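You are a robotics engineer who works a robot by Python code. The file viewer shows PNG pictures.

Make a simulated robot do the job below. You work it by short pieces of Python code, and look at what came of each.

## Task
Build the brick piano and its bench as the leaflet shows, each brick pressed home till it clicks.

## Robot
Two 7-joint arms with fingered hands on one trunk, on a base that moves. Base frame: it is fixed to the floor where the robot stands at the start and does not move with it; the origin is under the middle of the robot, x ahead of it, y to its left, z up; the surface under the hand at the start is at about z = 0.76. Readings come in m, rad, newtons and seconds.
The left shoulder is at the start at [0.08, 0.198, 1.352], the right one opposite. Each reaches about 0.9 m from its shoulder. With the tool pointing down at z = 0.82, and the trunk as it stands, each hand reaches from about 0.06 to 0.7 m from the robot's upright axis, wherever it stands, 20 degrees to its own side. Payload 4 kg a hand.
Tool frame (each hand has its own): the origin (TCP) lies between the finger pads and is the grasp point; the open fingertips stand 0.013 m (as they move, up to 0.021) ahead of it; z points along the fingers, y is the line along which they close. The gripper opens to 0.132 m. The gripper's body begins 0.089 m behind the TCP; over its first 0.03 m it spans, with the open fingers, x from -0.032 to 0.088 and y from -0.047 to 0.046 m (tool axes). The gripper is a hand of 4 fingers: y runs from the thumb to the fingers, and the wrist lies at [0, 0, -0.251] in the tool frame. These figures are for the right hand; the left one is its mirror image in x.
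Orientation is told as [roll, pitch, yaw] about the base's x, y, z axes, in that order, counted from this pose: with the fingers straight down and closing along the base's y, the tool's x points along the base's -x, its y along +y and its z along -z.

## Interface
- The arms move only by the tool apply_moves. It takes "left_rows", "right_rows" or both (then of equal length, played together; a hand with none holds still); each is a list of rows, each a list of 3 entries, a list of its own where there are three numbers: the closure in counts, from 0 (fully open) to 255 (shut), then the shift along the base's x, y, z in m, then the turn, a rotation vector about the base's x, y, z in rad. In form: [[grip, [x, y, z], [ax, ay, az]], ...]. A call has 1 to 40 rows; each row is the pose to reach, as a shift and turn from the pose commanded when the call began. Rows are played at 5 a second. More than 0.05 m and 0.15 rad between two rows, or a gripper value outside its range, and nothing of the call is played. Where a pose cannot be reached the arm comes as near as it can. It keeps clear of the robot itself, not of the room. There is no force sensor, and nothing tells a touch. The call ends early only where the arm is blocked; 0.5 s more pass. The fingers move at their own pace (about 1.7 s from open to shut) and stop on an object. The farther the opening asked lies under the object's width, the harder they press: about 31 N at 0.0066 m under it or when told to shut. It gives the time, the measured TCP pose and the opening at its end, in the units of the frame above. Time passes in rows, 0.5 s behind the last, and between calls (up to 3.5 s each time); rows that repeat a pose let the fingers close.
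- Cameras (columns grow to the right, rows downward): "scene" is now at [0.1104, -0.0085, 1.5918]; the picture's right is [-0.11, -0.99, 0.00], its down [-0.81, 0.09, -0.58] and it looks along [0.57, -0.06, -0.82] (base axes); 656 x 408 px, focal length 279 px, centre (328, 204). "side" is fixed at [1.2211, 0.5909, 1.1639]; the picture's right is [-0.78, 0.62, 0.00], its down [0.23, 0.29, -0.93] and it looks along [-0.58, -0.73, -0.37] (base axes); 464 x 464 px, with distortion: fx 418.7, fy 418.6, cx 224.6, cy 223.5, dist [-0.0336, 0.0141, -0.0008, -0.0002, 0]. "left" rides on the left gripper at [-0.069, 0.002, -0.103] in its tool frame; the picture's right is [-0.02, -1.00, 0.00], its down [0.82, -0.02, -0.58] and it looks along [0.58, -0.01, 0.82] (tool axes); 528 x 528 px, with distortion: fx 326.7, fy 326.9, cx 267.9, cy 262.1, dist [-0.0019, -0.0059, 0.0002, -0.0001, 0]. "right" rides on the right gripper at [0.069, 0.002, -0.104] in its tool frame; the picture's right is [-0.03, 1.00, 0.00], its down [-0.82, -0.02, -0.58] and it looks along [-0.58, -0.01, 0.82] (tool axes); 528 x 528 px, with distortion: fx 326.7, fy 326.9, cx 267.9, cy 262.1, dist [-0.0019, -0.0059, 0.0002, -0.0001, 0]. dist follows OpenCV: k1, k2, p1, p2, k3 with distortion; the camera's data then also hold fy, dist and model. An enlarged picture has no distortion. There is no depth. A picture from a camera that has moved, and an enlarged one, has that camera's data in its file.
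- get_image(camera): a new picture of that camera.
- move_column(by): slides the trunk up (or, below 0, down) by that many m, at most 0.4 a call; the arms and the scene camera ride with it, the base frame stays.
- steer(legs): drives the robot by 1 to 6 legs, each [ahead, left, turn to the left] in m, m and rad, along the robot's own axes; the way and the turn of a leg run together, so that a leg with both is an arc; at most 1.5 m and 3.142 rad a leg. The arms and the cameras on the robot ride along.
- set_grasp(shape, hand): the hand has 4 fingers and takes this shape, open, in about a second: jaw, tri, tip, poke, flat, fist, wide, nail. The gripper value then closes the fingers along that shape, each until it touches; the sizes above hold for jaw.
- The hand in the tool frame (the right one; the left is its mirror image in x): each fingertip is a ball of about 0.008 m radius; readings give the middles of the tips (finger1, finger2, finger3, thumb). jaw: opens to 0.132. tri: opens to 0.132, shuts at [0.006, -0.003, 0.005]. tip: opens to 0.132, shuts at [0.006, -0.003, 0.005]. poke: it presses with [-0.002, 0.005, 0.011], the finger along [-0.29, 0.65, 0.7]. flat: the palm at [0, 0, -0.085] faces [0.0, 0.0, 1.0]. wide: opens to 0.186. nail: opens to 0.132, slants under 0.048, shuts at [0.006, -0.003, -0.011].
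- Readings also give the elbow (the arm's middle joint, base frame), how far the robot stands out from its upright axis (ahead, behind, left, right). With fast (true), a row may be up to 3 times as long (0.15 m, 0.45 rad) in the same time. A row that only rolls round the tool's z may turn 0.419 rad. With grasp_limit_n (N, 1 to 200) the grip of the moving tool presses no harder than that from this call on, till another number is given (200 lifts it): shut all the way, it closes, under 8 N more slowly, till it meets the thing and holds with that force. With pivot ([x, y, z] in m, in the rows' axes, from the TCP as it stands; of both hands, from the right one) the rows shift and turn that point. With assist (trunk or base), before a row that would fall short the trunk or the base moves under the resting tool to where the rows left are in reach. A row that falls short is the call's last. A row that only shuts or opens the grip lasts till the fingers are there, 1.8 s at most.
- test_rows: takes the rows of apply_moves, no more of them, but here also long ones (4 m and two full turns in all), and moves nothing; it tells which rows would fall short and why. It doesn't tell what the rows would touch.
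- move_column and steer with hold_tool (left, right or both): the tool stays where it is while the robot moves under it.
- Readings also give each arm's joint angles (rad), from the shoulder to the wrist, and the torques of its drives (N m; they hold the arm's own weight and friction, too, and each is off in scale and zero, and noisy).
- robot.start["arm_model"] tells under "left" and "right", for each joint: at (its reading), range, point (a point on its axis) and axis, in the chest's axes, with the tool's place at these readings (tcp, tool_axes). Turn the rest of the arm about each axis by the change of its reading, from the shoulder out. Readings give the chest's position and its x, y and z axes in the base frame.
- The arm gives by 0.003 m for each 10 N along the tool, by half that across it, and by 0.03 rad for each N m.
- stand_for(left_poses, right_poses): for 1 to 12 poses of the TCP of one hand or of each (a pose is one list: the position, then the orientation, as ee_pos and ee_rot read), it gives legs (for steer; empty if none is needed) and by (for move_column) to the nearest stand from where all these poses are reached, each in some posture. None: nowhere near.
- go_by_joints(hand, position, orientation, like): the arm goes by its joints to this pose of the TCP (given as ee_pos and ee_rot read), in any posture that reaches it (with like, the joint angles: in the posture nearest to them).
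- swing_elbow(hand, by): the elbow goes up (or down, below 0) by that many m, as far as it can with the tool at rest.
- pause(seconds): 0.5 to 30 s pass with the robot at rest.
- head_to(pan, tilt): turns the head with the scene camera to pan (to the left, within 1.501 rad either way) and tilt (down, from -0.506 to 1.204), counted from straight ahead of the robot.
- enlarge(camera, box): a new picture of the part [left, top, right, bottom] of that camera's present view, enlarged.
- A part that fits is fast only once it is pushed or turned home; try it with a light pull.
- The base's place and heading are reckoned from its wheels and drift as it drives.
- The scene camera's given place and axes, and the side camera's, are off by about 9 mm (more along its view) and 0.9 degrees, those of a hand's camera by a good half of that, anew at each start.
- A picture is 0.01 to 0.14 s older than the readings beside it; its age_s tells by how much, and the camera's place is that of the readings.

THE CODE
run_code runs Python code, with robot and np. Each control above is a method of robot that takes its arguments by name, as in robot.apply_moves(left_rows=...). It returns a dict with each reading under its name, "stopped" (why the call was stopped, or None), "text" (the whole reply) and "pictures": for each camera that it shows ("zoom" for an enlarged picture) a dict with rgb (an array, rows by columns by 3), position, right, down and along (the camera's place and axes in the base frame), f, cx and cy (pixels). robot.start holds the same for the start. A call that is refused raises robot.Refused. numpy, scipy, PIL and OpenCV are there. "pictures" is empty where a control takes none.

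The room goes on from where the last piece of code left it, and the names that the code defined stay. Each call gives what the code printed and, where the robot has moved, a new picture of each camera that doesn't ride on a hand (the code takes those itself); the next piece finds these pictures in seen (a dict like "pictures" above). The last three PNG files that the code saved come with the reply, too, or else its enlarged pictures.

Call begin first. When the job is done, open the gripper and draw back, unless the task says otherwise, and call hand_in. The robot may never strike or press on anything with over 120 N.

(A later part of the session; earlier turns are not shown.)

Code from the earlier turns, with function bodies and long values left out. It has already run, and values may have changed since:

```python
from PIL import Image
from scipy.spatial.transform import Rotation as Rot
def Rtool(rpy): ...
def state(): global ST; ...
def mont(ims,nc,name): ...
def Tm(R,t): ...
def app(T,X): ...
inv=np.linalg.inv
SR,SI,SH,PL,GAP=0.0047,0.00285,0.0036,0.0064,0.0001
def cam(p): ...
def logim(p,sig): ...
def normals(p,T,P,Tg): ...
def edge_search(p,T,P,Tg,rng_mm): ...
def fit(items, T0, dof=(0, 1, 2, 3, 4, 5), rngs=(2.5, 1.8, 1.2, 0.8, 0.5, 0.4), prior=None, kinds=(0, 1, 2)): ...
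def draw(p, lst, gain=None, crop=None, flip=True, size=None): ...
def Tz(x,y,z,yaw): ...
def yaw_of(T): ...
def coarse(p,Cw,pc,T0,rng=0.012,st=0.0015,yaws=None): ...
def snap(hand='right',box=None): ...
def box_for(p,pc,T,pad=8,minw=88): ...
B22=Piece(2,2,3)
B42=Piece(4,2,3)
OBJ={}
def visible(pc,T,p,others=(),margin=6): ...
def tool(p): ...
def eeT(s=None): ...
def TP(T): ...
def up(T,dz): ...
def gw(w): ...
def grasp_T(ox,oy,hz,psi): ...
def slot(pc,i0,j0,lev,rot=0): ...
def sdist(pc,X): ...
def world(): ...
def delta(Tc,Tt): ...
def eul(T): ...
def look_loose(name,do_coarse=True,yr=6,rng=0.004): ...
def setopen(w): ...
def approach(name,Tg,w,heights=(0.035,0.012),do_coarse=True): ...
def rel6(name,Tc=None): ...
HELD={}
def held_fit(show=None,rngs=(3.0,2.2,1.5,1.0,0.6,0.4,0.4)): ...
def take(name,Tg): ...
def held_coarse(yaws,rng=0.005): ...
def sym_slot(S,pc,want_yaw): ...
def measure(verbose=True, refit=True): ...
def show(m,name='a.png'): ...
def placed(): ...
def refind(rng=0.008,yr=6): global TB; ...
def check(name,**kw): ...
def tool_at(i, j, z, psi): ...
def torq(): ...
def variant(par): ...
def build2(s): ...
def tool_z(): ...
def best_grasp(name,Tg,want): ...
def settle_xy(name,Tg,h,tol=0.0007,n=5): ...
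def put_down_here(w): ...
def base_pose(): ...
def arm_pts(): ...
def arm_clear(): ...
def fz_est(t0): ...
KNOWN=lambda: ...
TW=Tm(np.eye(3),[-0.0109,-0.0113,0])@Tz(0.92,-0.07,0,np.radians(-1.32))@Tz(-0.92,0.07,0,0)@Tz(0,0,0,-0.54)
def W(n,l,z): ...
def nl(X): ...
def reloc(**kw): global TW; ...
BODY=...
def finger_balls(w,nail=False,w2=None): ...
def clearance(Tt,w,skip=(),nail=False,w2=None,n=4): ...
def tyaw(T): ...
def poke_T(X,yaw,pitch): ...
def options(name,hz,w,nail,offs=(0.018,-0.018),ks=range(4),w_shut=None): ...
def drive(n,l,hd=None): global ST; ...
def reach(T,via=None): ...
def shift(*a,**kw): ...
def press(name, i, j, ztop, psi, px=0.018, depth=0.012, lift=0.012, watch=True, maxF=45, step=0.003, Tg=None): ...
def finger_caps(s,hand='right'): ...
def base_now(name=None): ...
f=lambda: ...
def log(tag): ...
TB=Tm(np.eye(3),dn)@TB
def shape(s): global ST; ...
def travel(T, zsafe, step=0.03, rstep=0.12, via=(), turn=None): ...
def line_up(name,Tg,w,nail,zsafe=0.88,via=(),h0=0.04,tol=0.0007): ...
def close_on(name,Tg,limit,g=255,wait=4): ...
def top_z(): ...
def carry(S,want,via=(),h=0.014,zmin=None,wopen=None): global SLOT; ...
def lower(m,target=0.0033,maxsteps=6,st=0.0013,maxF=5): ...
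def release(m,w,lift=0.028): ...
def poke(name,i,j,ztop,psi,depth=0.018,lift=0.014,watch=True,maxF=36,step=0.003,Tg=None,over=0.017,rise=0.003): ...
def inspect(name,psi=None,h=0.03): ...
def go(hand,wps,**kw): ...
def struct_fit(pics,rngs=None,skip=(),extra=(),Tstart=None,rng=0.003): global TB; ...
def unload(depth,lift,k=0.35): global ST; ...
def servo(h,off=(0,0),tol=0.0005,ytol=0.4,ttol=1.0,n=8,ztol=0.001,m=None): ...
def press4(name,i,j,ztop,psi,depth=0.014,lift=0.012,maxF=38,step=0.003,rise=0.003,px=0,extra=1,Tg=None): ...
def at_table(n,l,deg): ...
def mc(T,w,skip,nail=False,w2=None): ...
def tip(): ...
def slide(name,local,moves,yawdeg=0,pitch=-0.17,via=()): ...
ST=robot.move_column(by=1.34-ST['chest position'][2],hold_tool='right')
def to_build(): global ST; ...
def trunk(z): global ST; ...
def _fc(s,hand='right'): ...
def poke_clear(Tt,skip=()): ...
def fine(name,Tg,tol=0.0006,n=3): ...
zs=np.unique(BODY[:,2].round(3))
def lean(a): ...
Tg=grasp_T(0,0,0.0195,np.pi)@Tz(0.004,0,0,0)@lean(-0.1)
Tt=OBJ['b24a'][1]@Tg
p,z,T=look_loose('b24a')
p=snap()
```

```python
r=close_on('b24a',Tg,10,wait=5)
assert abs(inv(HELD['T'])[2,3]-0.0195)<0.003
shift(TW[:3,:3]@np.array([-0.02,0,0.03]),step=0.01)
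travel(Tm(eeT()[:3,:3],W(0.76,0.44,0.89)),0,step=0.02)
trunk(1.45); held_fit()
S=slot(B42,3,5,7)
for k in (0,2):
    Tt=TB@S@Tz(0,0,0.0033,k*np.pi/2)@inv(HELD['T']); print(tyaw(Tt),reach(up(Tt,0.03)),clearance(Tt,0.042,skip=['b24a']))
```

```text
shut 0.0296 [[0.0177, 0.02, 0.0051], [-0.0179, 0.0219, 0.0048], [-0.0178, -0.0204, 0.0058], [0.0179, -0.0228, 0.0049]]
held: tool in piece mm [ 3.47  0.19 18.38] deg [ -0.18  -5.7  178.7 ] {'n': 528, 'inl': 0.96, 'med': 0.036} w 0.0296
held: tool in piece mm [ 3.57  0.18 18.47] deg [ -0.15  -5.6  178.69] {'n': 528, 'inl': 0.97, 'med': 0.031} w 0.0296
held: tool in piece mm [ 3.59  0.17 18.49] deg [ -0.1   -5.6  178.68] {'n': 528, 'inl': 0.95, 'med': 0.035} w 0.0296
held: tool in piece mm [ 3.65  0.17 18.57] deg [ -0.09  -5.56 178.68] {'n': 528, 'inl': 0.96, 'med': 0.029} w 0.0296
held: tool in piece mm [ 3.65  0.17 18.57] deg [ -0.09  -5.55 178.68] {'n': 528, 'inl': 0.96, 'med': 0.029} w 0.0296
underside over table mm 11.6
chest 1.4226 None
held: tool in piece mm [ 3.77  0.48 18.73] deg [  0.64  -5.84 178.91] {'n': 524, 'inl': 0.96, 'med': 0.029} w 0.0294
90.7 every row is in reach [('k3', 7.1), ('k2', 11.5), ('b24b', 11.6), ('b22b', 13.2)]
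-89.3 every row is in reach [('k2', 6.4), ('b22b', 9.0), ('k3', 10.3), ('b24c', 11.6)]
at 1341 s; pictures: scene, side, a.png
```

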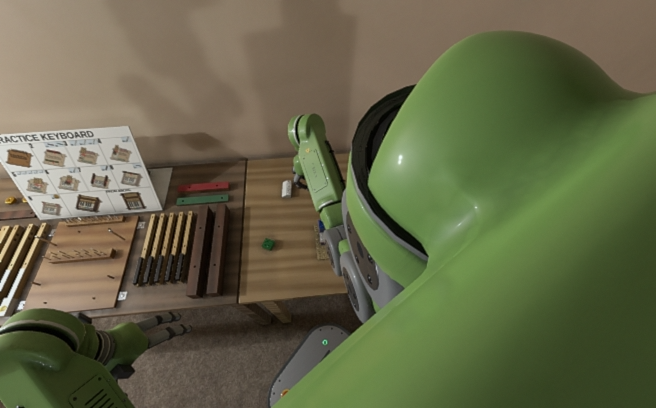

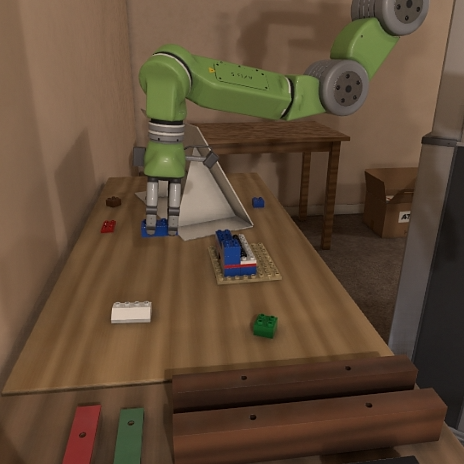

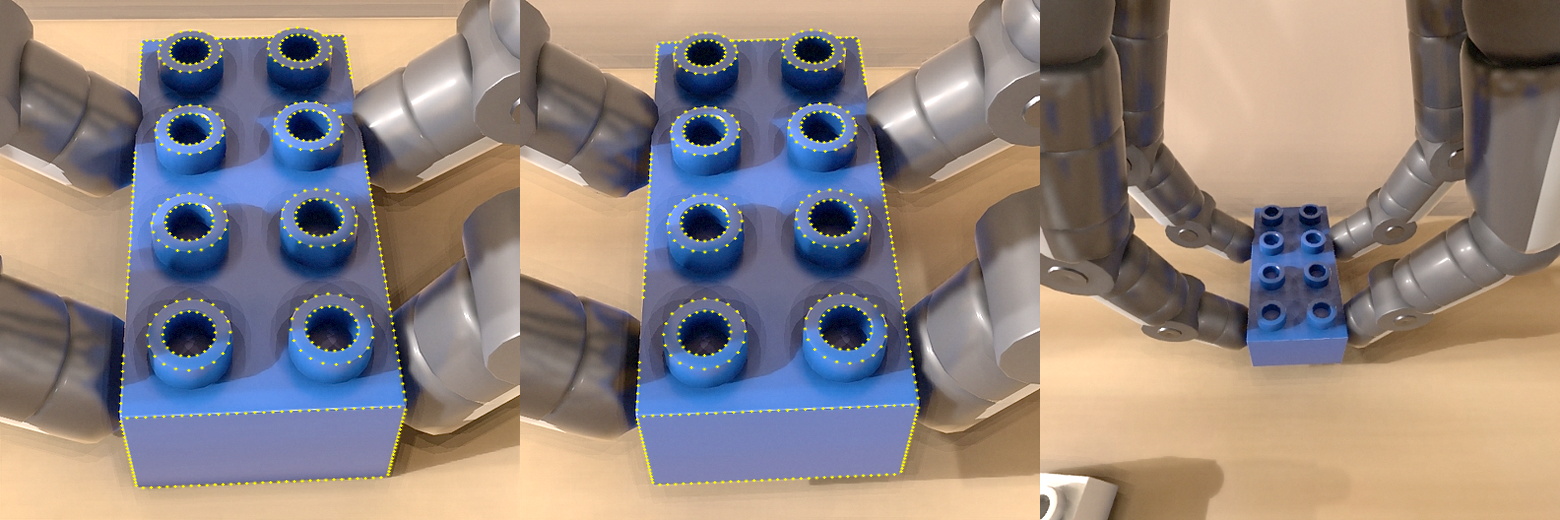

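```python
m=carry(S,-89,wopen=0.042,h=0.027)
```

```text
place yaw -89.3
held: tool in piece mm [ 3.69  0.48 18.64] deg [  0.57  -5.91 178.96] {'n': 524, 'inl': 0.97, 'med': 0.023} w 0.0294
refind [ 0.6908 -0.0022  0.7592] -2.1056
off i,j,z mm [-0.62 -2.23 37.79] deg [-0.16 -0.02  0.02] fit 0.83 0.97 base [ 0.6908 -0.0029  0.7588] -2.1059 tcp-in-piece [ 3.7  0.5 18.6]
clearance held [('b22b', 4.2), ('b24c', 5.2), ('k2', 5.6), ('b24b', 8.9)] open [('k2', 5.6), ('b22b', 9.1), ('k3', 9.6), ('b24c', 11.2)]
off i,j,z mm [ 1.01 -0.84 26.32] deg [-0.03 -0.06 -0.  ] fit 0.8 0.97 base [ 0.6911 -0.002   0.7595] -2.1077 tcp-in-piece [ 3.7  0.5 18.6]
at 1348 s; pictures: scene, side, a.png
```

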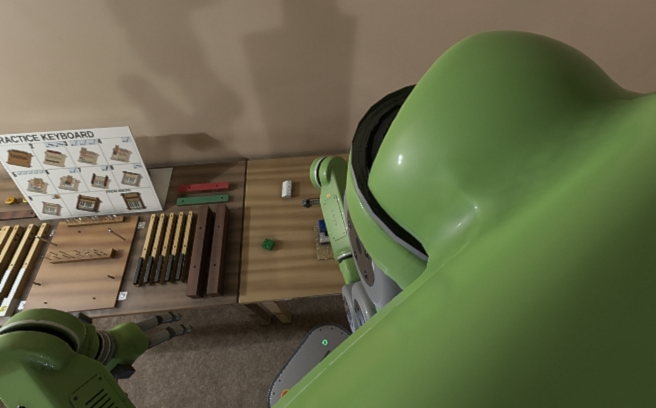

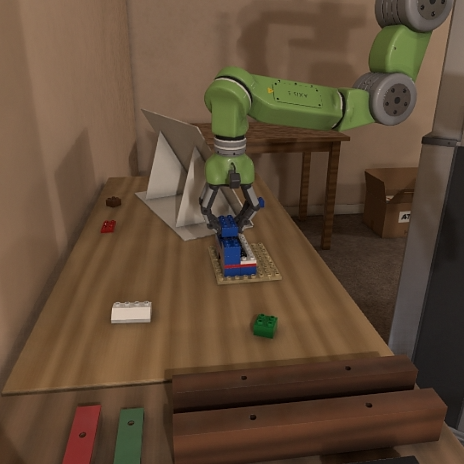

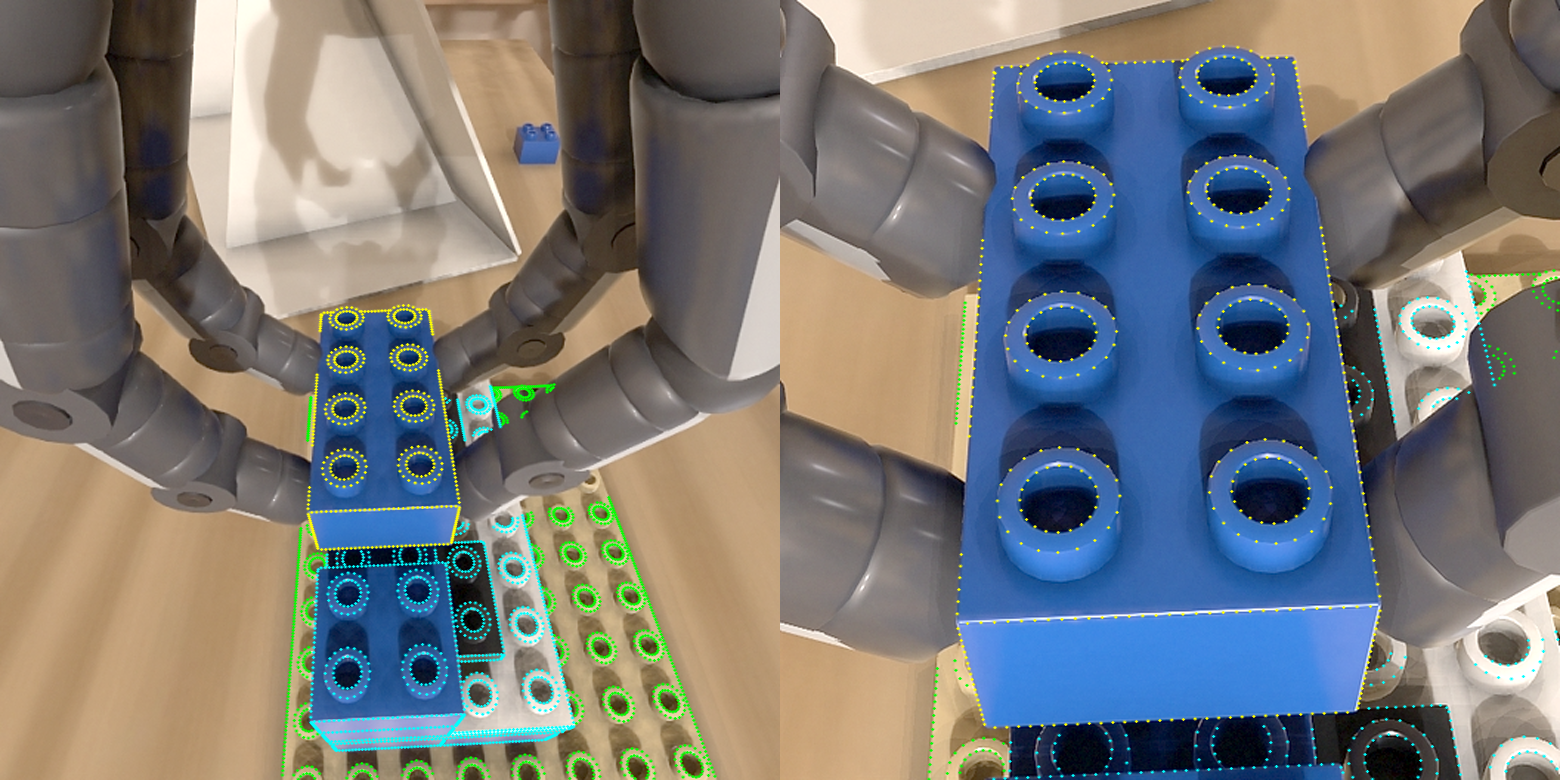

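```python
m=servo(0.023,off=(0.002,0),m=m,tol=0.0008,ytol=0.5,ttol=1.0)
m=servo(0.0062,off=(0.0018,0),m=m,tol=0.0008,ytol=0.5,ttol=1.0)
m=servo(0.0058,off=(0.0003,0),m=m,tol=0.0004,ytol=0.4,ttol=1.0)
m=lower(m,maxF=12,target=0.0035)
show(m)
```

```text
off i,j,z mm [ 1.46  0.63 23.91] deg [ 0.17 -0.02  0.07] fit 0.83 0.97 base [ 0.6903 -0.002   0.7595] -2.1063 tcp-in-piece [ 3.7  0.5 18.6]
off i,j,z mm [ 1.93  0.42 23.27] deg [ 0.16 -0.03  0.06] fit 0.82 0.97 base [ 0.6907 -0.0023  0.7588] -2.1057 tcp-in-piece [ 3.7  0.5 18.6]
off i,j,z mm [ 1.36 -0.4   5.5 ] deg [ 0.12 -0.03  0.  ] fit 0.81 0.97 base [ 0.6909 -0.0026  0.7602] -2.1071 tcp-in-piece [ 3.6  0.5 18.6]
off i,j,z mm [ 1.4  -0.47  5.63] deg [ 0.15 -0.05  0.02] fit 0.81 0.97 base [ 0.6909 -0.0025  0.7601] -2.1073 tcp-in-piece [ 3.6  0.5 18.6]
off i,j,z mm [-0.06 -0.45  4.96] deg [ 0.15 -0.05  0.04] fit 0.81 0.98 base [ 0.6903 -0.0031  0.759 ] -2.1062 tcp-in-piece [ 3.6  0.5 18.6]
off i,j,z mm [0.46 0.16 5.44] deg [ 0.4  -0.01  0.04] fit 0.83 0.97 base [ 0.6918 -0.0017  0.7601] -2.1065 tcp-in-piece [ 3.6  0.3 18.6]
off i,j,z mm [-0.03  0.9   5.01] deg [ 0.4  -0.02  0.03] fit 0.83 0.98 base [ 0.6902 -0.0034  0.76  ] -2.1069 tcp-in-piece [ 3.6  0.3 18.6]
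   cmd 1.3 F [-1.   2.6  3.2]
off i,j,z mm [0.19 0.76 4.38] deg [ 0.29 -0.1   0.02] fit 0.81 0.97 base [ 0.6893 -0.0019  0.7589] -2.1065 tcp-in-piece [ 3.6  0.3 18.6]
   cmd 2.6 F [0.9 1.9 1.8]
off i,j,z mm [-0.05 -0.    3.58] deg [ 0.34 -0.25  0.02] fit 0.81 0.97 base [ 0.6906 -0.0034  0.7602] -2.1074 tcp-in-piece [ 3.7  0.3 18.4]
   cmd 3.9 F [-3.   2.7  8.2]
off i,j,z mm [-0.05 -0.01  3.5 ] deg [ 0.53 -0.28  0.03] fit 0.81 0.97 base [ 0.6906 -0.0031  0.7599] -2.1072 tcp-in-piece [ 3.7  0.3 18.3]
   cmd 5.2 F [-2.8  1.2 10.3]
off i,j,z mm [-0.06  0.01  3.41] deg [ 0.48 -0.21  0.02] fit 0.82 0.97 base [ 0.6906 -0.003   0.7602] -2.1071 tcp-in-piece [ 3.5  0.2 18.2]
   cmd 6.5 F [-2.4  5.3 12.5]
at 1357 s; pictures: scene, side, a.png
```

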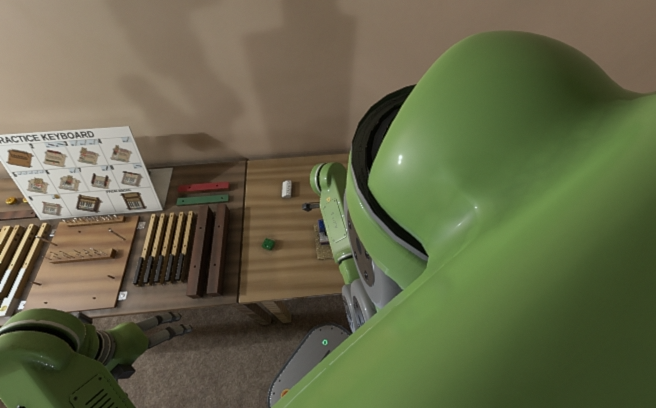

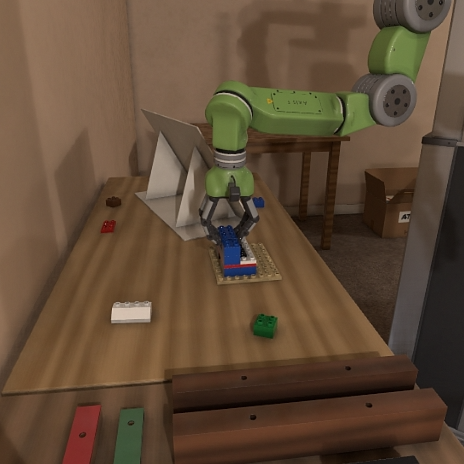

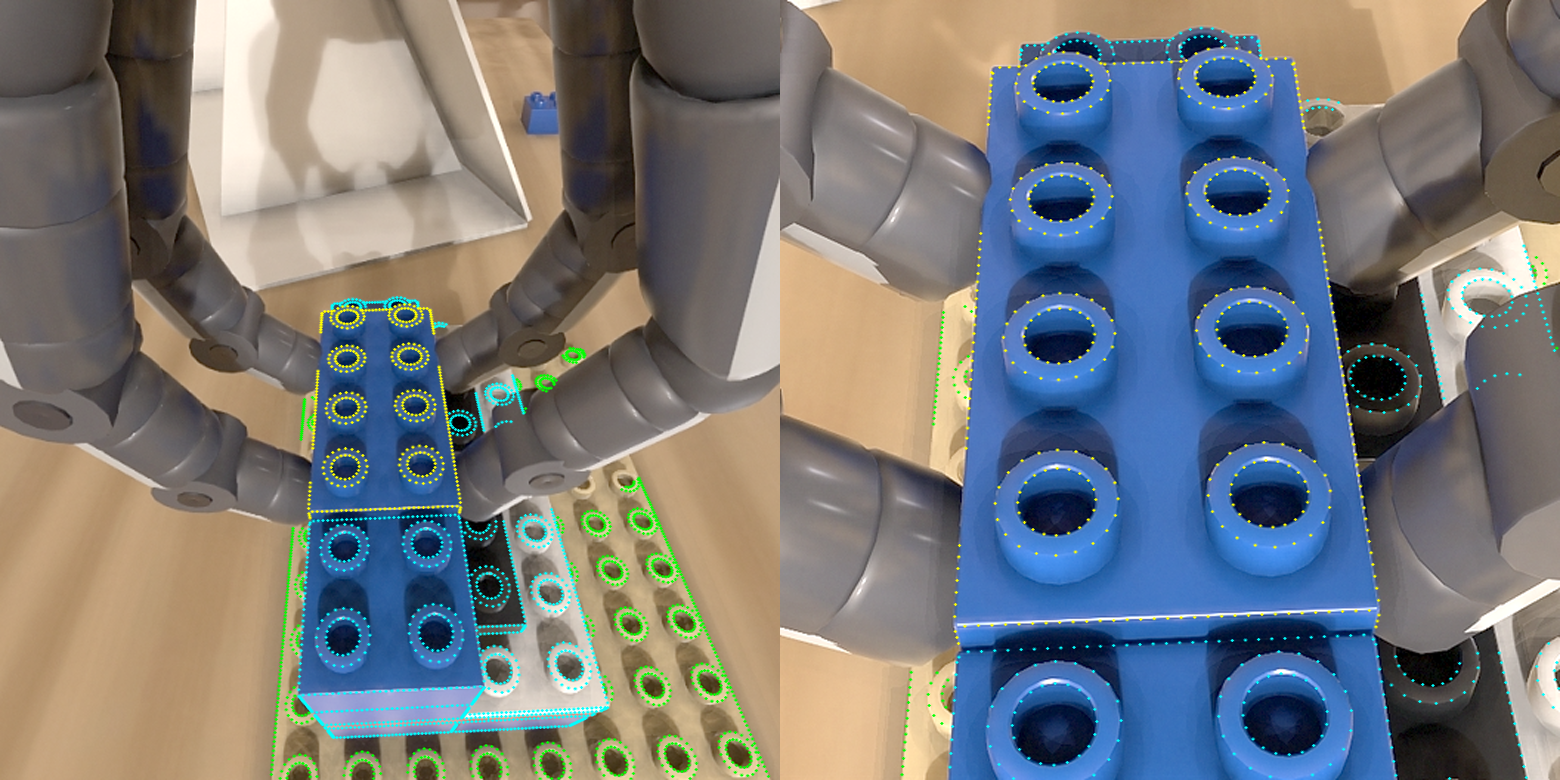

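```python
r=release(m,0.042)
press4('b24a',4.5,5.5,PL*11,-np.pi/2,depth=0.024,maxF=46,Tg=Tz(0,0,0.002,0))
m=inspect('b24a')
```

```text
refind [ 0.6916 -0.003   0.7592] -2.1027
b24a off i,j,z mm [-0.12  0.    3.5 ] deg [ 0.37 -0.16  0.01] fit 0.79 0.95 base [ 0.6915 -0.0029  0.7587] -2.1076
   on-grid fit: z 3.39 deg [-0.37  0.28 -0.  ] corner gaps [3.64 3.44 3.33 3.13] 0.96
press clearance [('b22b', 11.4), ('b24b', 19.5), ('b24c', 19.5), ('k3', 29.3)]
press at 4.5 5.5 left [ 0.1 -0.1 -5.5] 0.87
   depth 0 F [-1.7  0.4  7. ] tcp over top 22.8
   on-grid fit: z 3.28 deg [0.34 0.52 0.  ] corner gaps [3.48 3.66 2.9  3.08] 0.88
   depth 3 F [-1.2  3.2 12.4] tcp over top 22.5
   on-grid fit: z 3.13 deg [ 1.07  0.42 -0.  ] corner gaps [3.08 3.66 2.61 3.19] 0.84
   depth 6 F [-2.4 -0.  13.6] tcp over top 20.5
   on-grid fit: z 2.85 deg [2.56 0.37 0.  ] corner gaps [2.35 3.76 1.94 3.35] 0.9
   depth 9 F [-2.6 -1.1 19.4] tcp over top 21.5
   on-grid fit: z 2.07 deg [ 5.46  0.34 -0.  ] corner gaps [0.76 3.75 0.38 3.38] 0.86
   depth 12 F [-1.1 -2.7 21.3] tcp over top 21.0
   on-grid fit: z 1.82 deg [6.16 0.16 0.  ] corner gaps [0.21 3.59 0.04 3.42] 0.87
   depth 15 F [-8.5  0.5 33.9] tcp over top 17.6
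   on-grid fit: z 0.77 deg [ 2.85  0.05 -0.  ] corner gaps [ 0.02  1.58 -0.04  1.52] 0.85
   depth 18 F [-6.9  0.2 33.9] tcp over top 17.9
   on-grid fit: z 0.01 deg [0.31 0.1  0.  ] corner gaps [-0.01  0.16 -0.13  0.04] 0.81
   depth 21 F [-7.5  6.1 46.3] tcp over top 17.7
   on-grid fit: z -0.08 deg [0.21 0.06 0.  ] corner gaps [-0.11  0.01 -0.18 -0.06] 0.84
refind [ 0.6909 -0.0037  0.7592] -2.097
baseplate n,l [0.598 0.362] 2.3
b24a off i,j,z mm [ 0.   -0.01  0.1 ] deg [-0.36 -0.09  0.08] fit 0.82 0.93 base [ 0.6913 -0.0013  0.7594] -2.1066
   on-grid fit: z 0.1 deg [ 0.32  0.08 -0.  ] corner gaps [ 0.06  0.24 -0.03  0.15] 0.94
at 1381 s; pictures: scene, side, a.png
```

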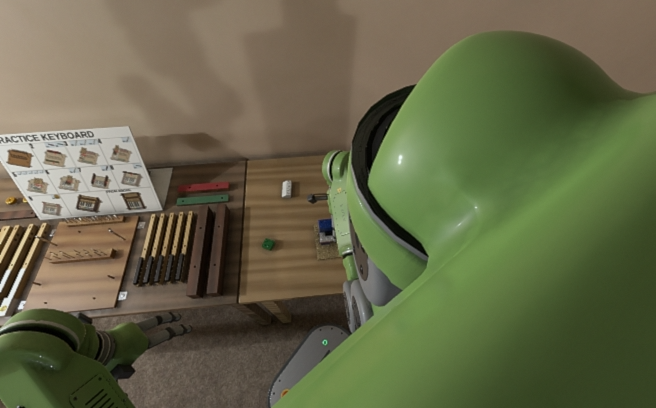

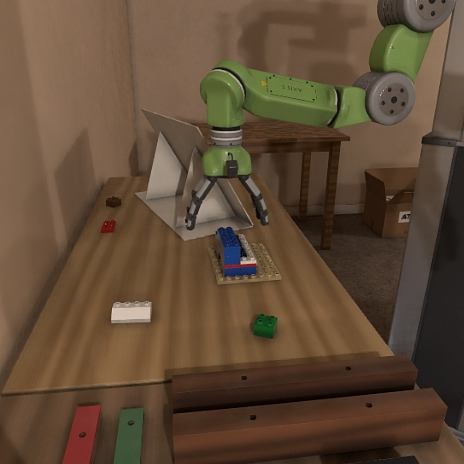

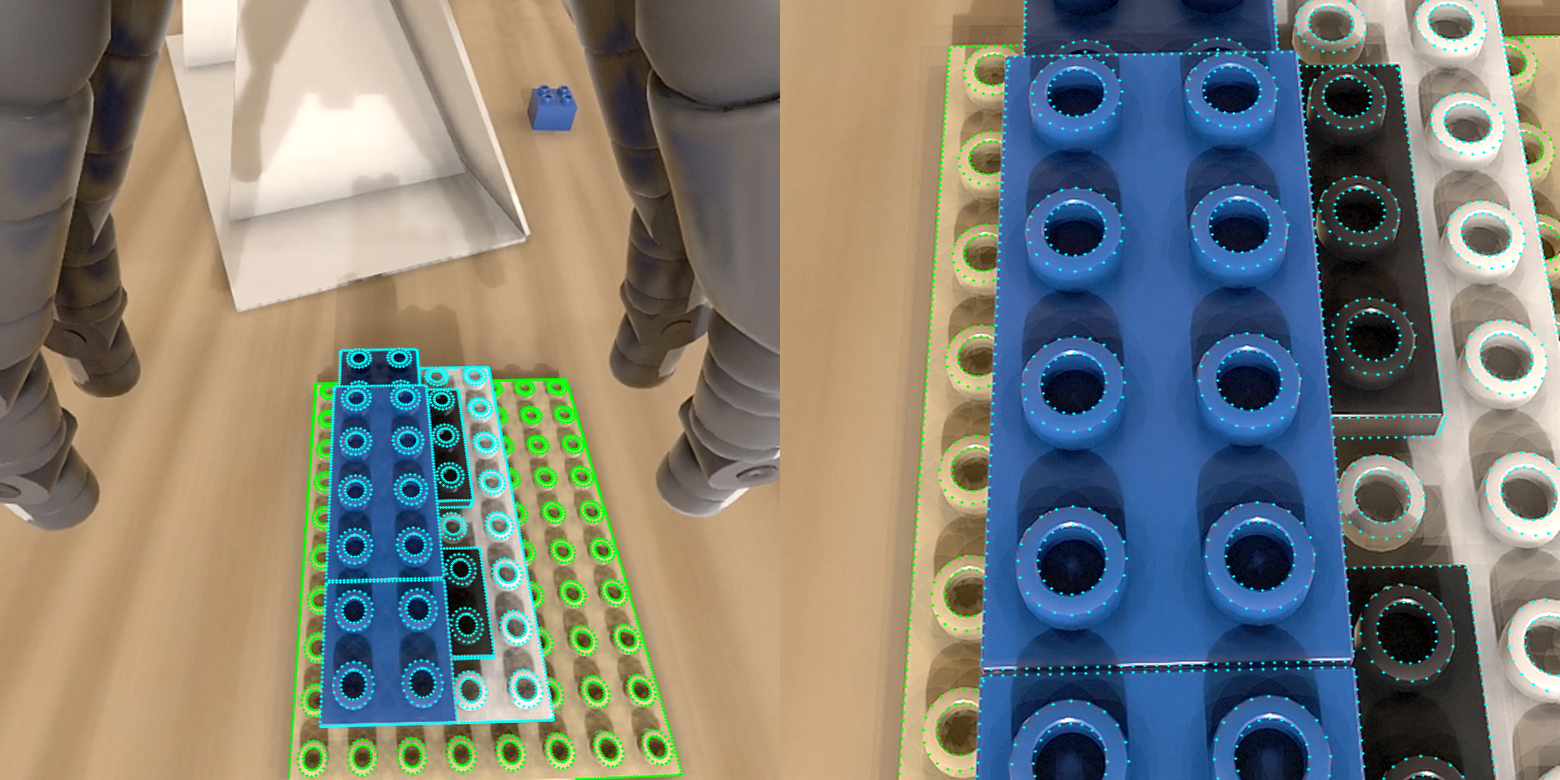

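```python
travel(Tm(Rtool([0,0,yaw_of(TW)]),W(0.50,0.36,0.90)),0.90,step=0.02,rstep=0.1); arm_clear()
drive(0.10,0.15); state(); arm_clear()
print(nl(eeT()[:3,3]))
p=snap(); Image.fromarray(draw(p,[(pc_,inv(cam(p))@T_,(255,255,0)) for k,(pc_,T_) in world().items()],size=800)).save('r.png')
for k in range(4):
    Tt=OBJ['b22d'][1]@grasp_T(0,0,0.0205,k*np.pi/2)@Tz(-0.018,0,0,0); print(k,tyaw(Tt),reach(Tt),clearance(Tt,0.042,skip=['b22d'],n=2))
```

```text
Traceback (most recent call last):
  File "code142", line 2, in <module>
    travel(Tm(Rtool([0,0,yaw_of(TW)]),W(0.50,0.36,0.90)),0.90,step=0.02,rstep=0.1); arm_clear()
    ~~~~~~^^^^^^^^^^^^^^^^^^^^^^^^^^^^^^^^^^^^^^^^^^^^^^^^^^^^^^^^^^^^^^^^^^^^^^^^
  File "code64", line 10, in go
    s=_go2(hand,wps[:n],**kw); wps=wps[n:]
  File "code54", line 3, in go
    s=_go(hand,wps,**kw)
  File "code12", line 13, in go
    raise RuntimeError(t)
RuntimeError: right hand would fall short: row 16, 17, 18 (row 16: the arm would meet the robot's body; short by 0.009 m and 0.105 rad; no clear posture reaches the last pose from here; it does with the base 0.1 m ahead and 0.0 to the left; it does with the tool turned by [-0.052, 0.262, 0.0] rad about the base axes; with assist the robot looks for a place from which the rows are in reach)
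right fingertips at the last pose, as now bent (base frame): [[0.631, 0.119, 0.895], [0.661, 0.1, 0.896], [0.582, -0.025, 0.894], [0.551, -0.006, 0.895]]
at 1381 s; pictures: scene, side
```

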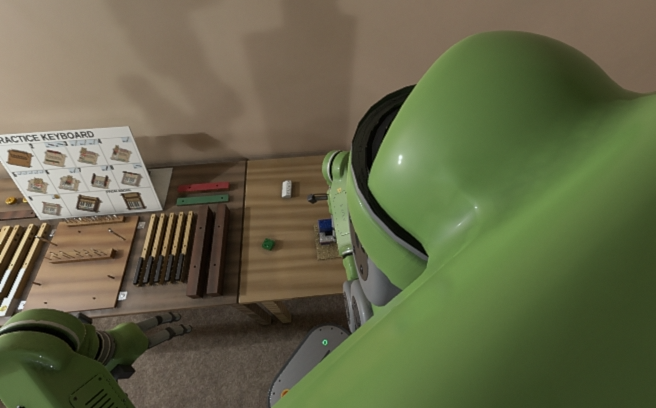

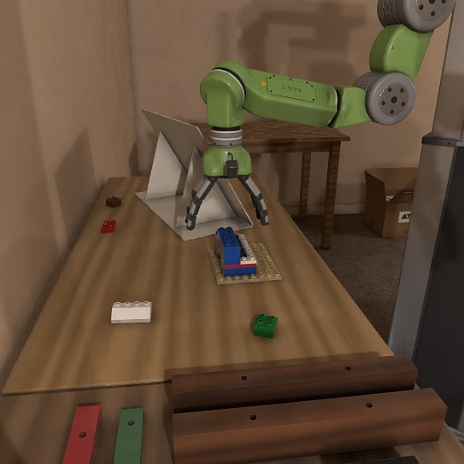

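```python
travel(Tm(Rtool([0,0,yaw_of(TW)]),W(0.585,0.36,0.89)),0.89,step=0.02,rstep=0.1); arm_clear()
drive(0.015,0.43); state(); print(nl(eeT()[:3,3]))
for dl in (0.1,0.2,0.3):
    print(clearance(Tm(np.eye(3),TW[:3,:3]@np.array([0,-dl,0]))@eeT(),0.132,n=2))
```

```text
arm axis to leaflet 0.179 seg 6 pts(n,l,z) [[0.328, 0.345, 1.423], [0.242, 0.341, 1.278], [0.278, 0.343, 1.11], [0.583, 0.358, 1.141]]
base at [0.015 0.433] 0.238 stopped None
[0.469 0.366]
[('leaf', 94.1), ('table', 113.7)]
[('leaf', 111.6), ('table', 113.7)]
[('b22d', 90.1), ('leaf', 96.4)]
at 1388 s; pictures: scene, side
```

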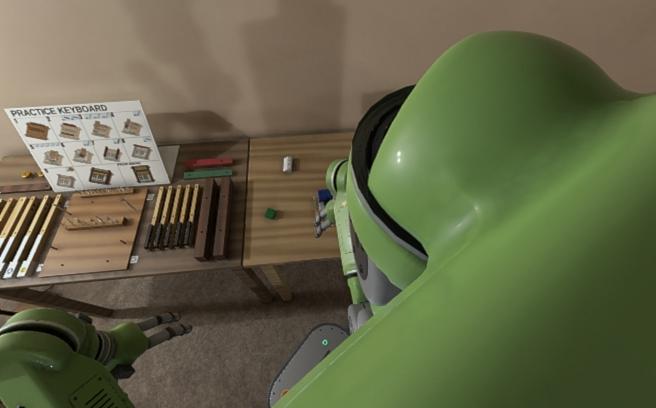

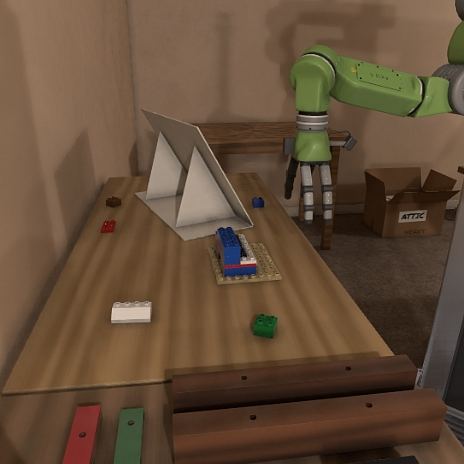

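```python
drive(0.02,0.13); state(); arm_clear()
print(nl(eeT()[:3,3]))
p=snap(); Image.fromarray(draw(p,[(pc_,inv(cam(p))@T_,(255,255,0)) for k,(pc_,T_) in world().items()],size=800)).save('r.png')
for k in range(4):
    Tt=OBJ['b22d'][1]@grasp_T(0,0,0.0205,k*np.pi/2)@Tz(-0.018,0,0,0); print(k,tyaw(Tt),reach(Tt),clearance(Tt,0.042,skip=['b22d'],n=2))
```

```text
base at [0.013 0.13 ] 0.235 stopped None
arm axis to leaflet 0.147 seg 6 pts(n,l,z) [[0.213, 0.049, 1.423], [0.127, 0.045, 1.279], [0.164, 0.047, 1.111], [0.469, 0.061, 1.141]]
[0.469 0.062]
0 -1.0 every row is in reach [('table', 5.2), ('leaf', 43.9)]
1 89.0 every row is in reach [('table', 5.2), ('leaf', 40.9)]
2 179.0 every row is in reach [('table', 5.2), ('leaf', 69.5)]
3 -91.0 every row is in reach [('table', 5.2), ('leaf', 52.1)]
at 1390 s; pictures: scene, side, r.png
```

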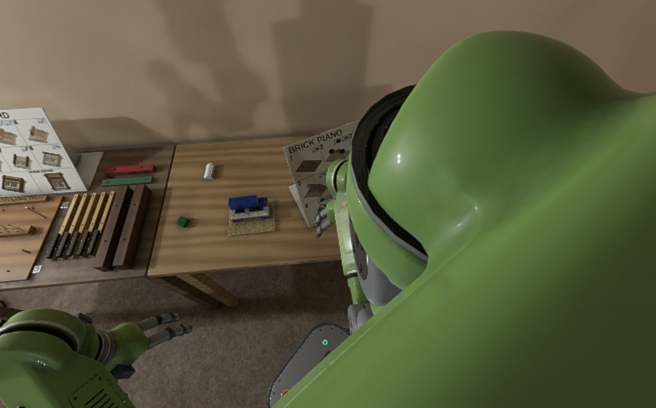

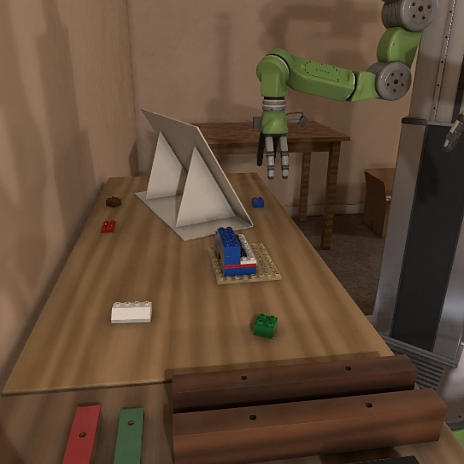

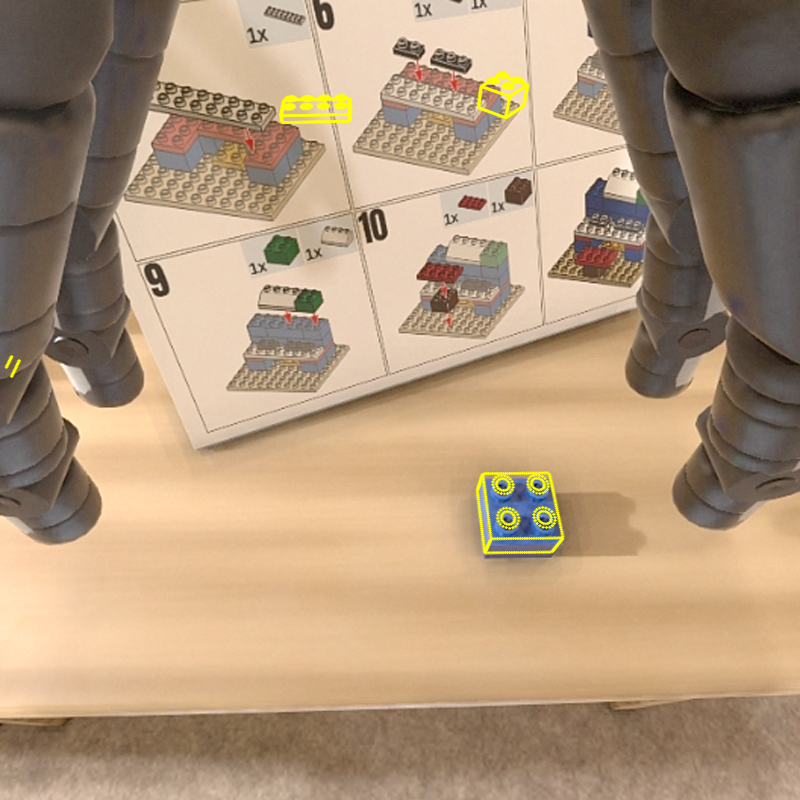

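```python
def zoomflip(box,size=760,gain=1.0):
    # box in flipped 800-px picture coordinates
    s=528/800; l,t,r,b=box; bx=[528-r*s,528-b*s,528-l*s,528-t*s]
    z=robot.enlarge(camera='right',box=[int(round(v)) for v in bx])['pictures']['zoom']
    im=Image.fromarray(z['rgb'][::-1,::-1]).resize((size,size),Image.LANCZOS)
    a=np.asarray(im).astype(float); a=255*(a/np.percentile(a,99)).clip(0,1)**0.8
    return a.astype(np.uint8)
i1=zoomflip((205,235,375,405)); i2=zoomflip((385,195,545,355))
mont([i1,i2],2,'l1.png')
shift(TW[:3,:3]@np.array([0.03,-0.10,0]),step=0.02)
p=snap(); Image.fromarray(draw(p,[],size=800)).save('r.png')
```

```text
at 1392 s; pictures: scene, side, l1.png, r.png
```

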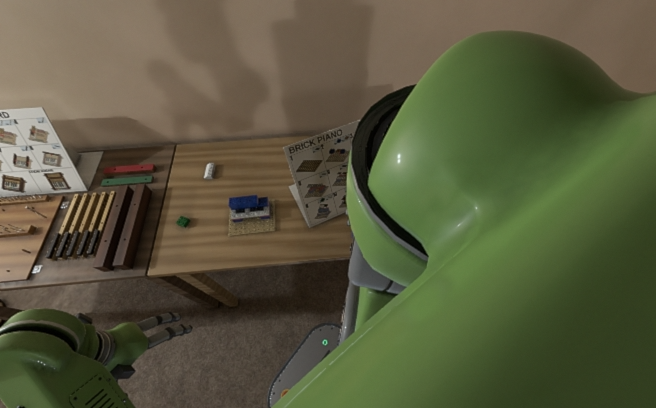

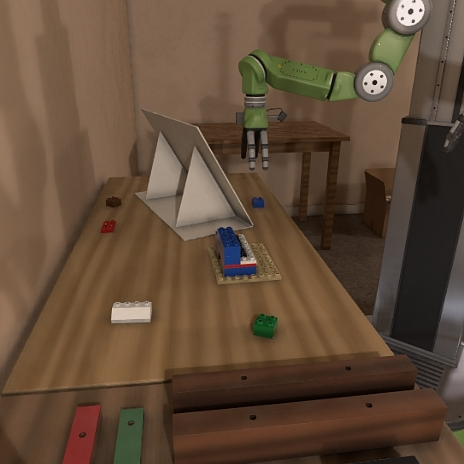

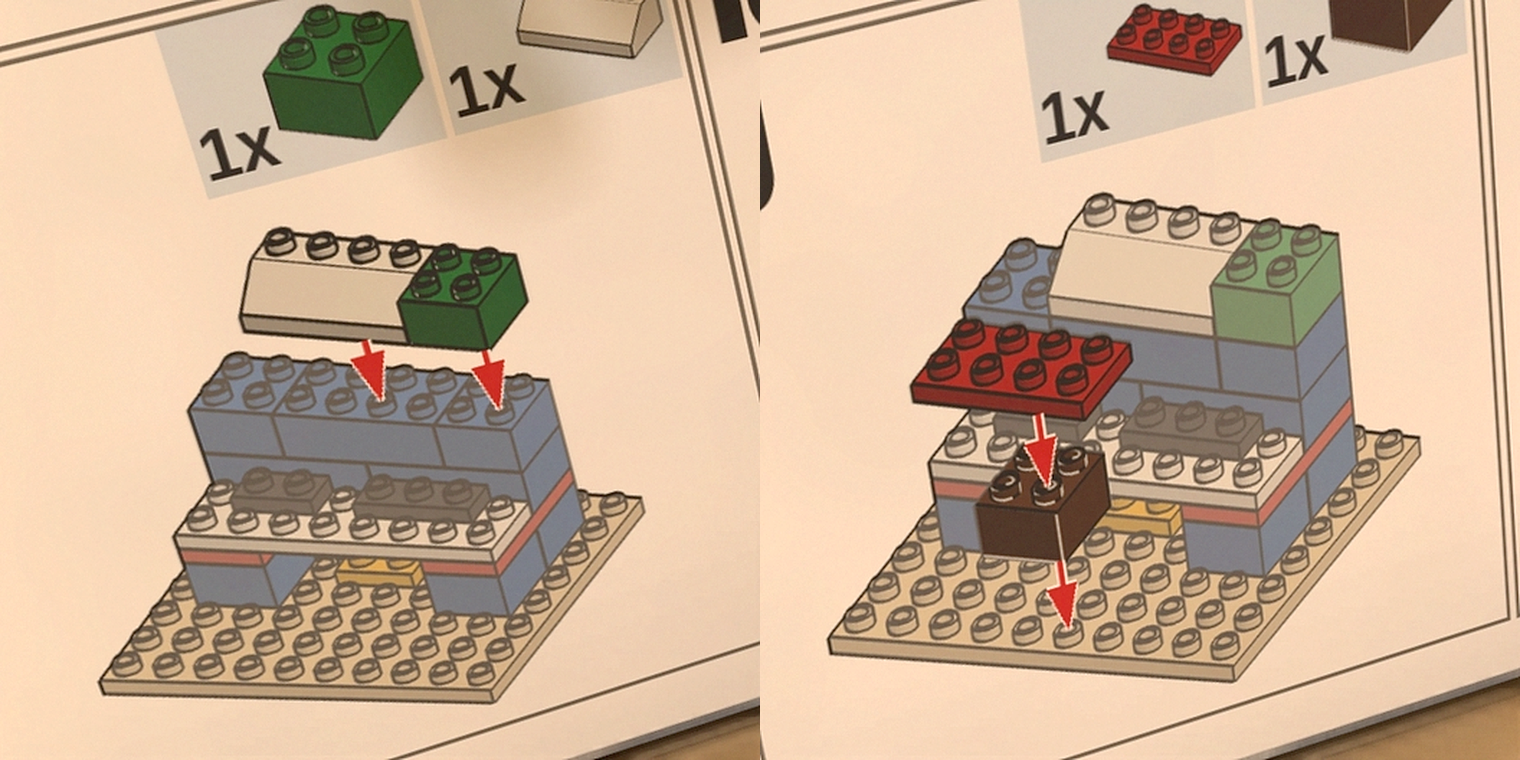

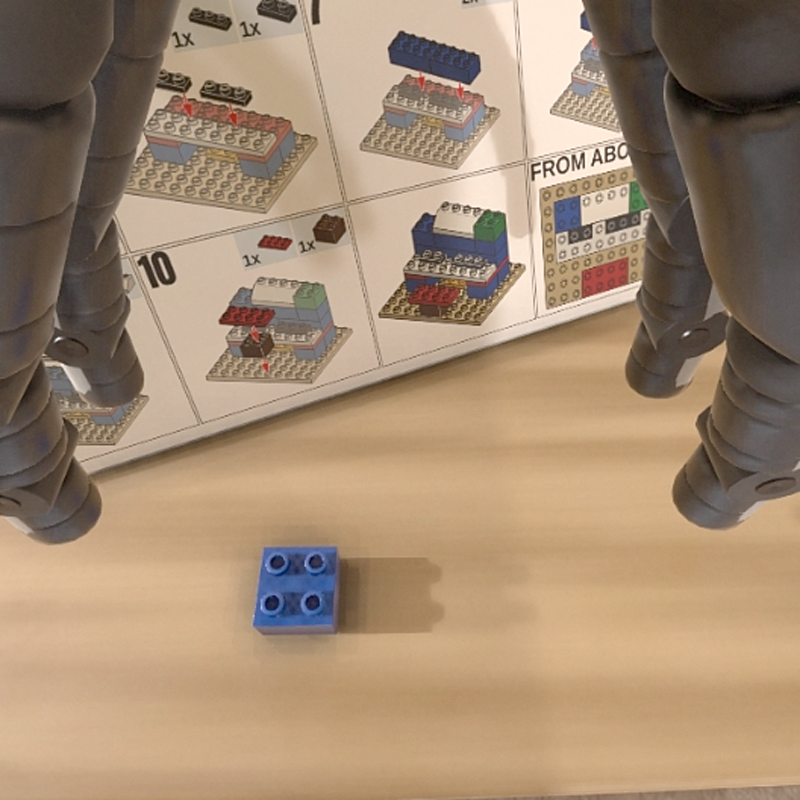

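```python
i1=zoomflip((370,180,535,345)); i2=zoomflip((520,160,680,320))
mont([i1,i2],2,'l1.png')
p,z,T=look_loose('b22d',yr=10,rng=0.012); print(nl(T[:3,3]))
Tg=grasp_T(0,0,0.0205,0)@Tz(-0.018,0,0,0); print(tyaw(T@Tg))
r=line_up('b22d',Tg,0.042,False,zsafe=0.84)
fine('b22d',Tg,tol=0.0009)
p=snap(); Image.fromarray(draw(p,[(B22,inv(cam(p))@OBJ['b22d'][1],(255,255,0))],size=700)).save('r.png')
```

```text
b22d [ 0.4075 -0.2494  0.7591] -0.5868 {'n': 404, 'inl': 0.96, 'med': 0.039}
[0.491 0.003]
-1.1
b22d [ 0.4065 -0.2488  0.7592] -0.5842 {'n': 355, 'inl': 0.94, 'med': 0.027}
b22d [ 0.4084 -0.2492  0.7593] -0.5826 {'n': 355, 'inl': 0.57, 'med': 0.131}
arm axis to leaflet 0.089 seg 6 pts(n,l,z) [[0.214, 0.05, 1.422], [0.165, 0.057, 1.262], [0.208, 0.051, 1.095], [0.508, 0.002, 1.051]]
clearance [('table', 5.4), ('leaf', 44.3), ('base', 224.3), ('white', 241.8)]
b22d [ 0.4064 -0.2496  0.7591] -0.5857 {'n': 355, 'inl': 0.62, 'med': 0.122}
b22d [ 0.4074 -0.2491  0.7591] -0.5847 {'n': 355, 'inl': 0.97, 'med': 0.029}
left [ 0.2 -0.4  0.1] [-1.  1. -2.]
b22d [ 0.408  -0.2494  0.7591] -0.5858 {'n': 355, 'inl': 0.97, 'med': 0.028}
at grasp [ 0.4 -0.2  0.3]
b22d [ 0.4078 -0.2491  0.7591] -0.5863 {'n': 355, 'inl': 0.98, 'med': 0.033}
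  fine [0.24 0.24 0.08] [ 0.08  0.1  -0.11]
at 1403 s; pictures: scene, side, l1.png, r.png
```

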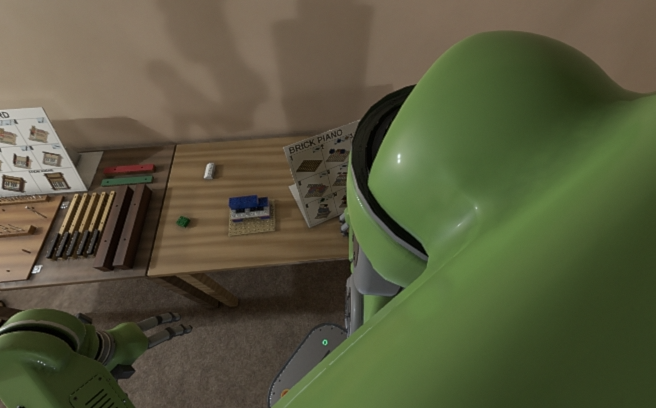

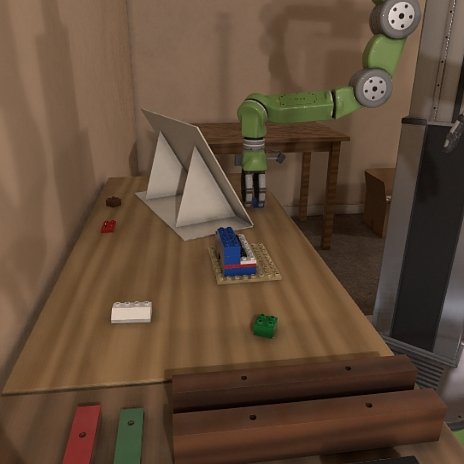

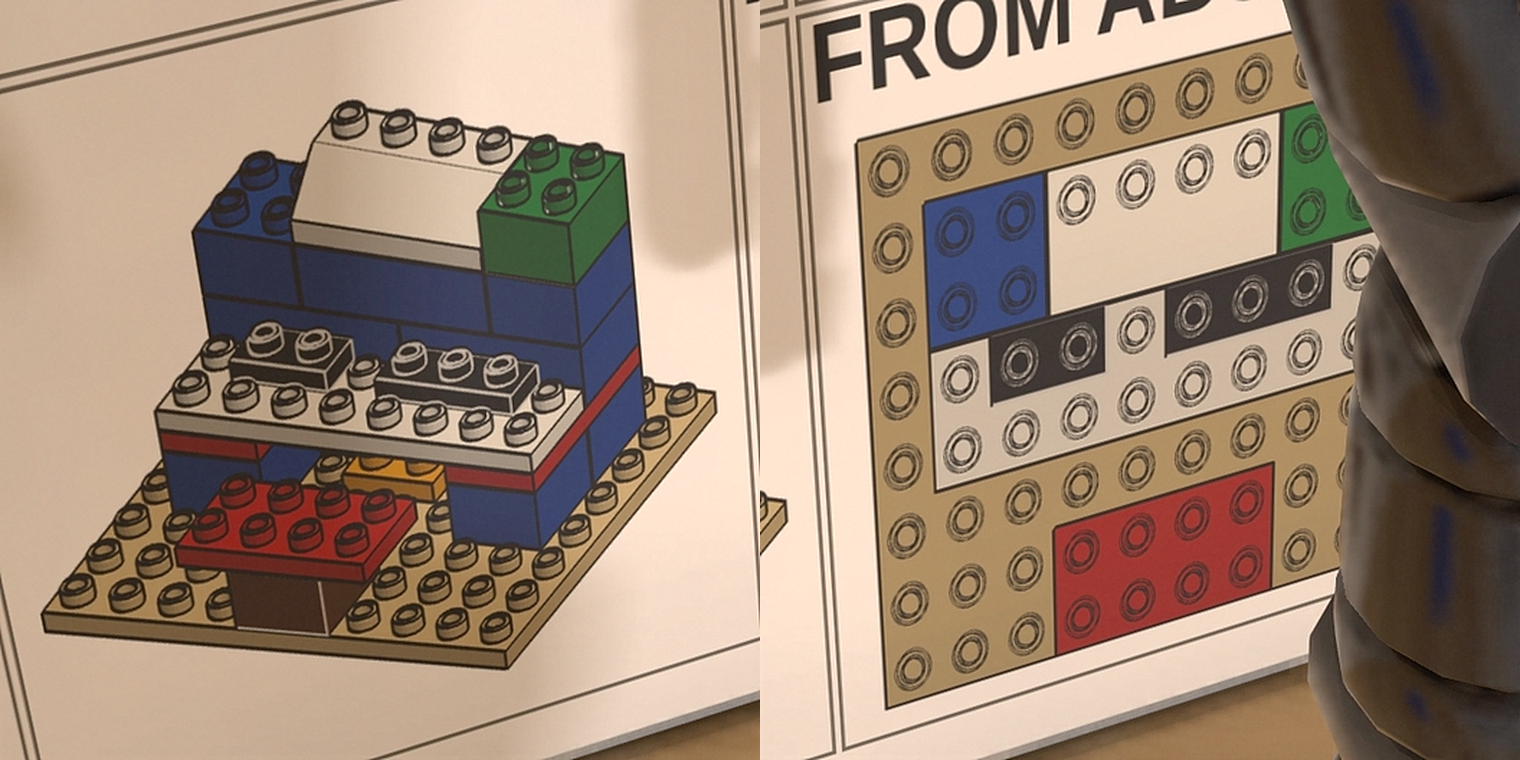

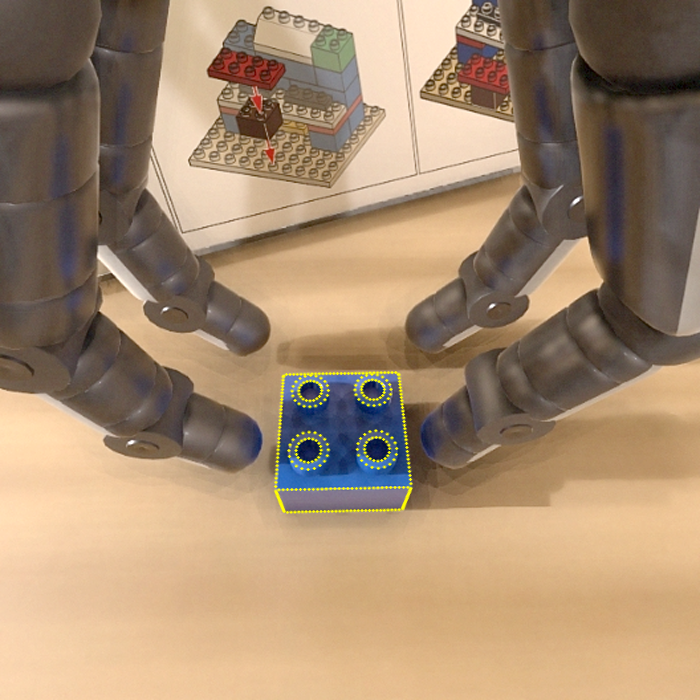

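```python
r=close_on('b22d',Tg,10,wait=5)
assert abs(inv(HELD['T'])[2,3]-0.0205)<0.003
travel(Tm(Rtool([0,0,yaw_of(TW)]),W(0.472,0.06,0.895)),0.895,step=0.02,rstep=0.1); arm_clear()
drive(0.015,0.43); state(); print(nl(eeT()[:3,3]),eeT()[2,3])
drive(0.125,0.43); state(); print(nl(eeT()[:3,3]),eeT()[2,3])
held_fit()
p=reloc()
```

```text
shut 0.0203 [[0.0182, 0.0199, 0.0045], [-0.0178, 0.0065, 0.0043], [-0.0179, -0.004, 0.0041], [0.0183, -0.0227, 0.0051]]
held: tool in piece mm [17.96  0.87 19.68] deg [-0.73 -0.6   0.03] {'n': 329, 'inl': 0.94, 'med': 0.043} w 0.0203
held: tool in piece mm [17.86  0.88 19.74] deg [-0.72 -0.26  0.04] {'n': 329, 'inl': 0.95, 'med': 0.019} w 0.0203
held: tool in piece mm [17.86  0.88 19.74] deg [-0.73 -0.25  0.02] {'n': 329, 'inl': 0.95, 'med': 0.018} w 0.0203
held: tool in piece mm [17.84  0.91 19.78] deg [-0.63 -0.24  0.1 ] {'n': 329, 'inl': 0.94, 'med': 0.019} w 0.0203
held: tool in piece mm [17.84  0.91 19.78] deg [-0.64 -0.25  0.1 ] {'n': 329, 'inl': 0.94, 'med': 0.019} w 0.0203
underside over table mm 13.6
arm axis to leaflet 0.149 seg 6 pts(n,l,z) [[0.213, 0.051, 1.423], [0.128, 0.048, 1.278], [0.167, 0.049, 1.111], [0.472, 0.06, 1.149]]
base at [0.014 0.427] 0.238 stopped None
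[0.471 0.357] 0.896
base at [0.125 0.429] 0.238 stopped None
[0.581 0.361] 0.8968
held: tool in piece mm [17.86  0.86 19.68] deg [-0.66 -0.18  0.01] {'n': 329, 'inl': 0.94, 'med': 0.03} w 0.0203
reloc mm [-3.1 -3.4  0. ] deg -0.27 {'n': 2581, 'inl': 0.43, 'med': 0.171} ['base', 'b22a', 'b22c', 'red3', 'red2', 'white', 'b24b', 'b22b', 'b24a']
at 1420 s; pictures: scene, side, a.png, r.png
```

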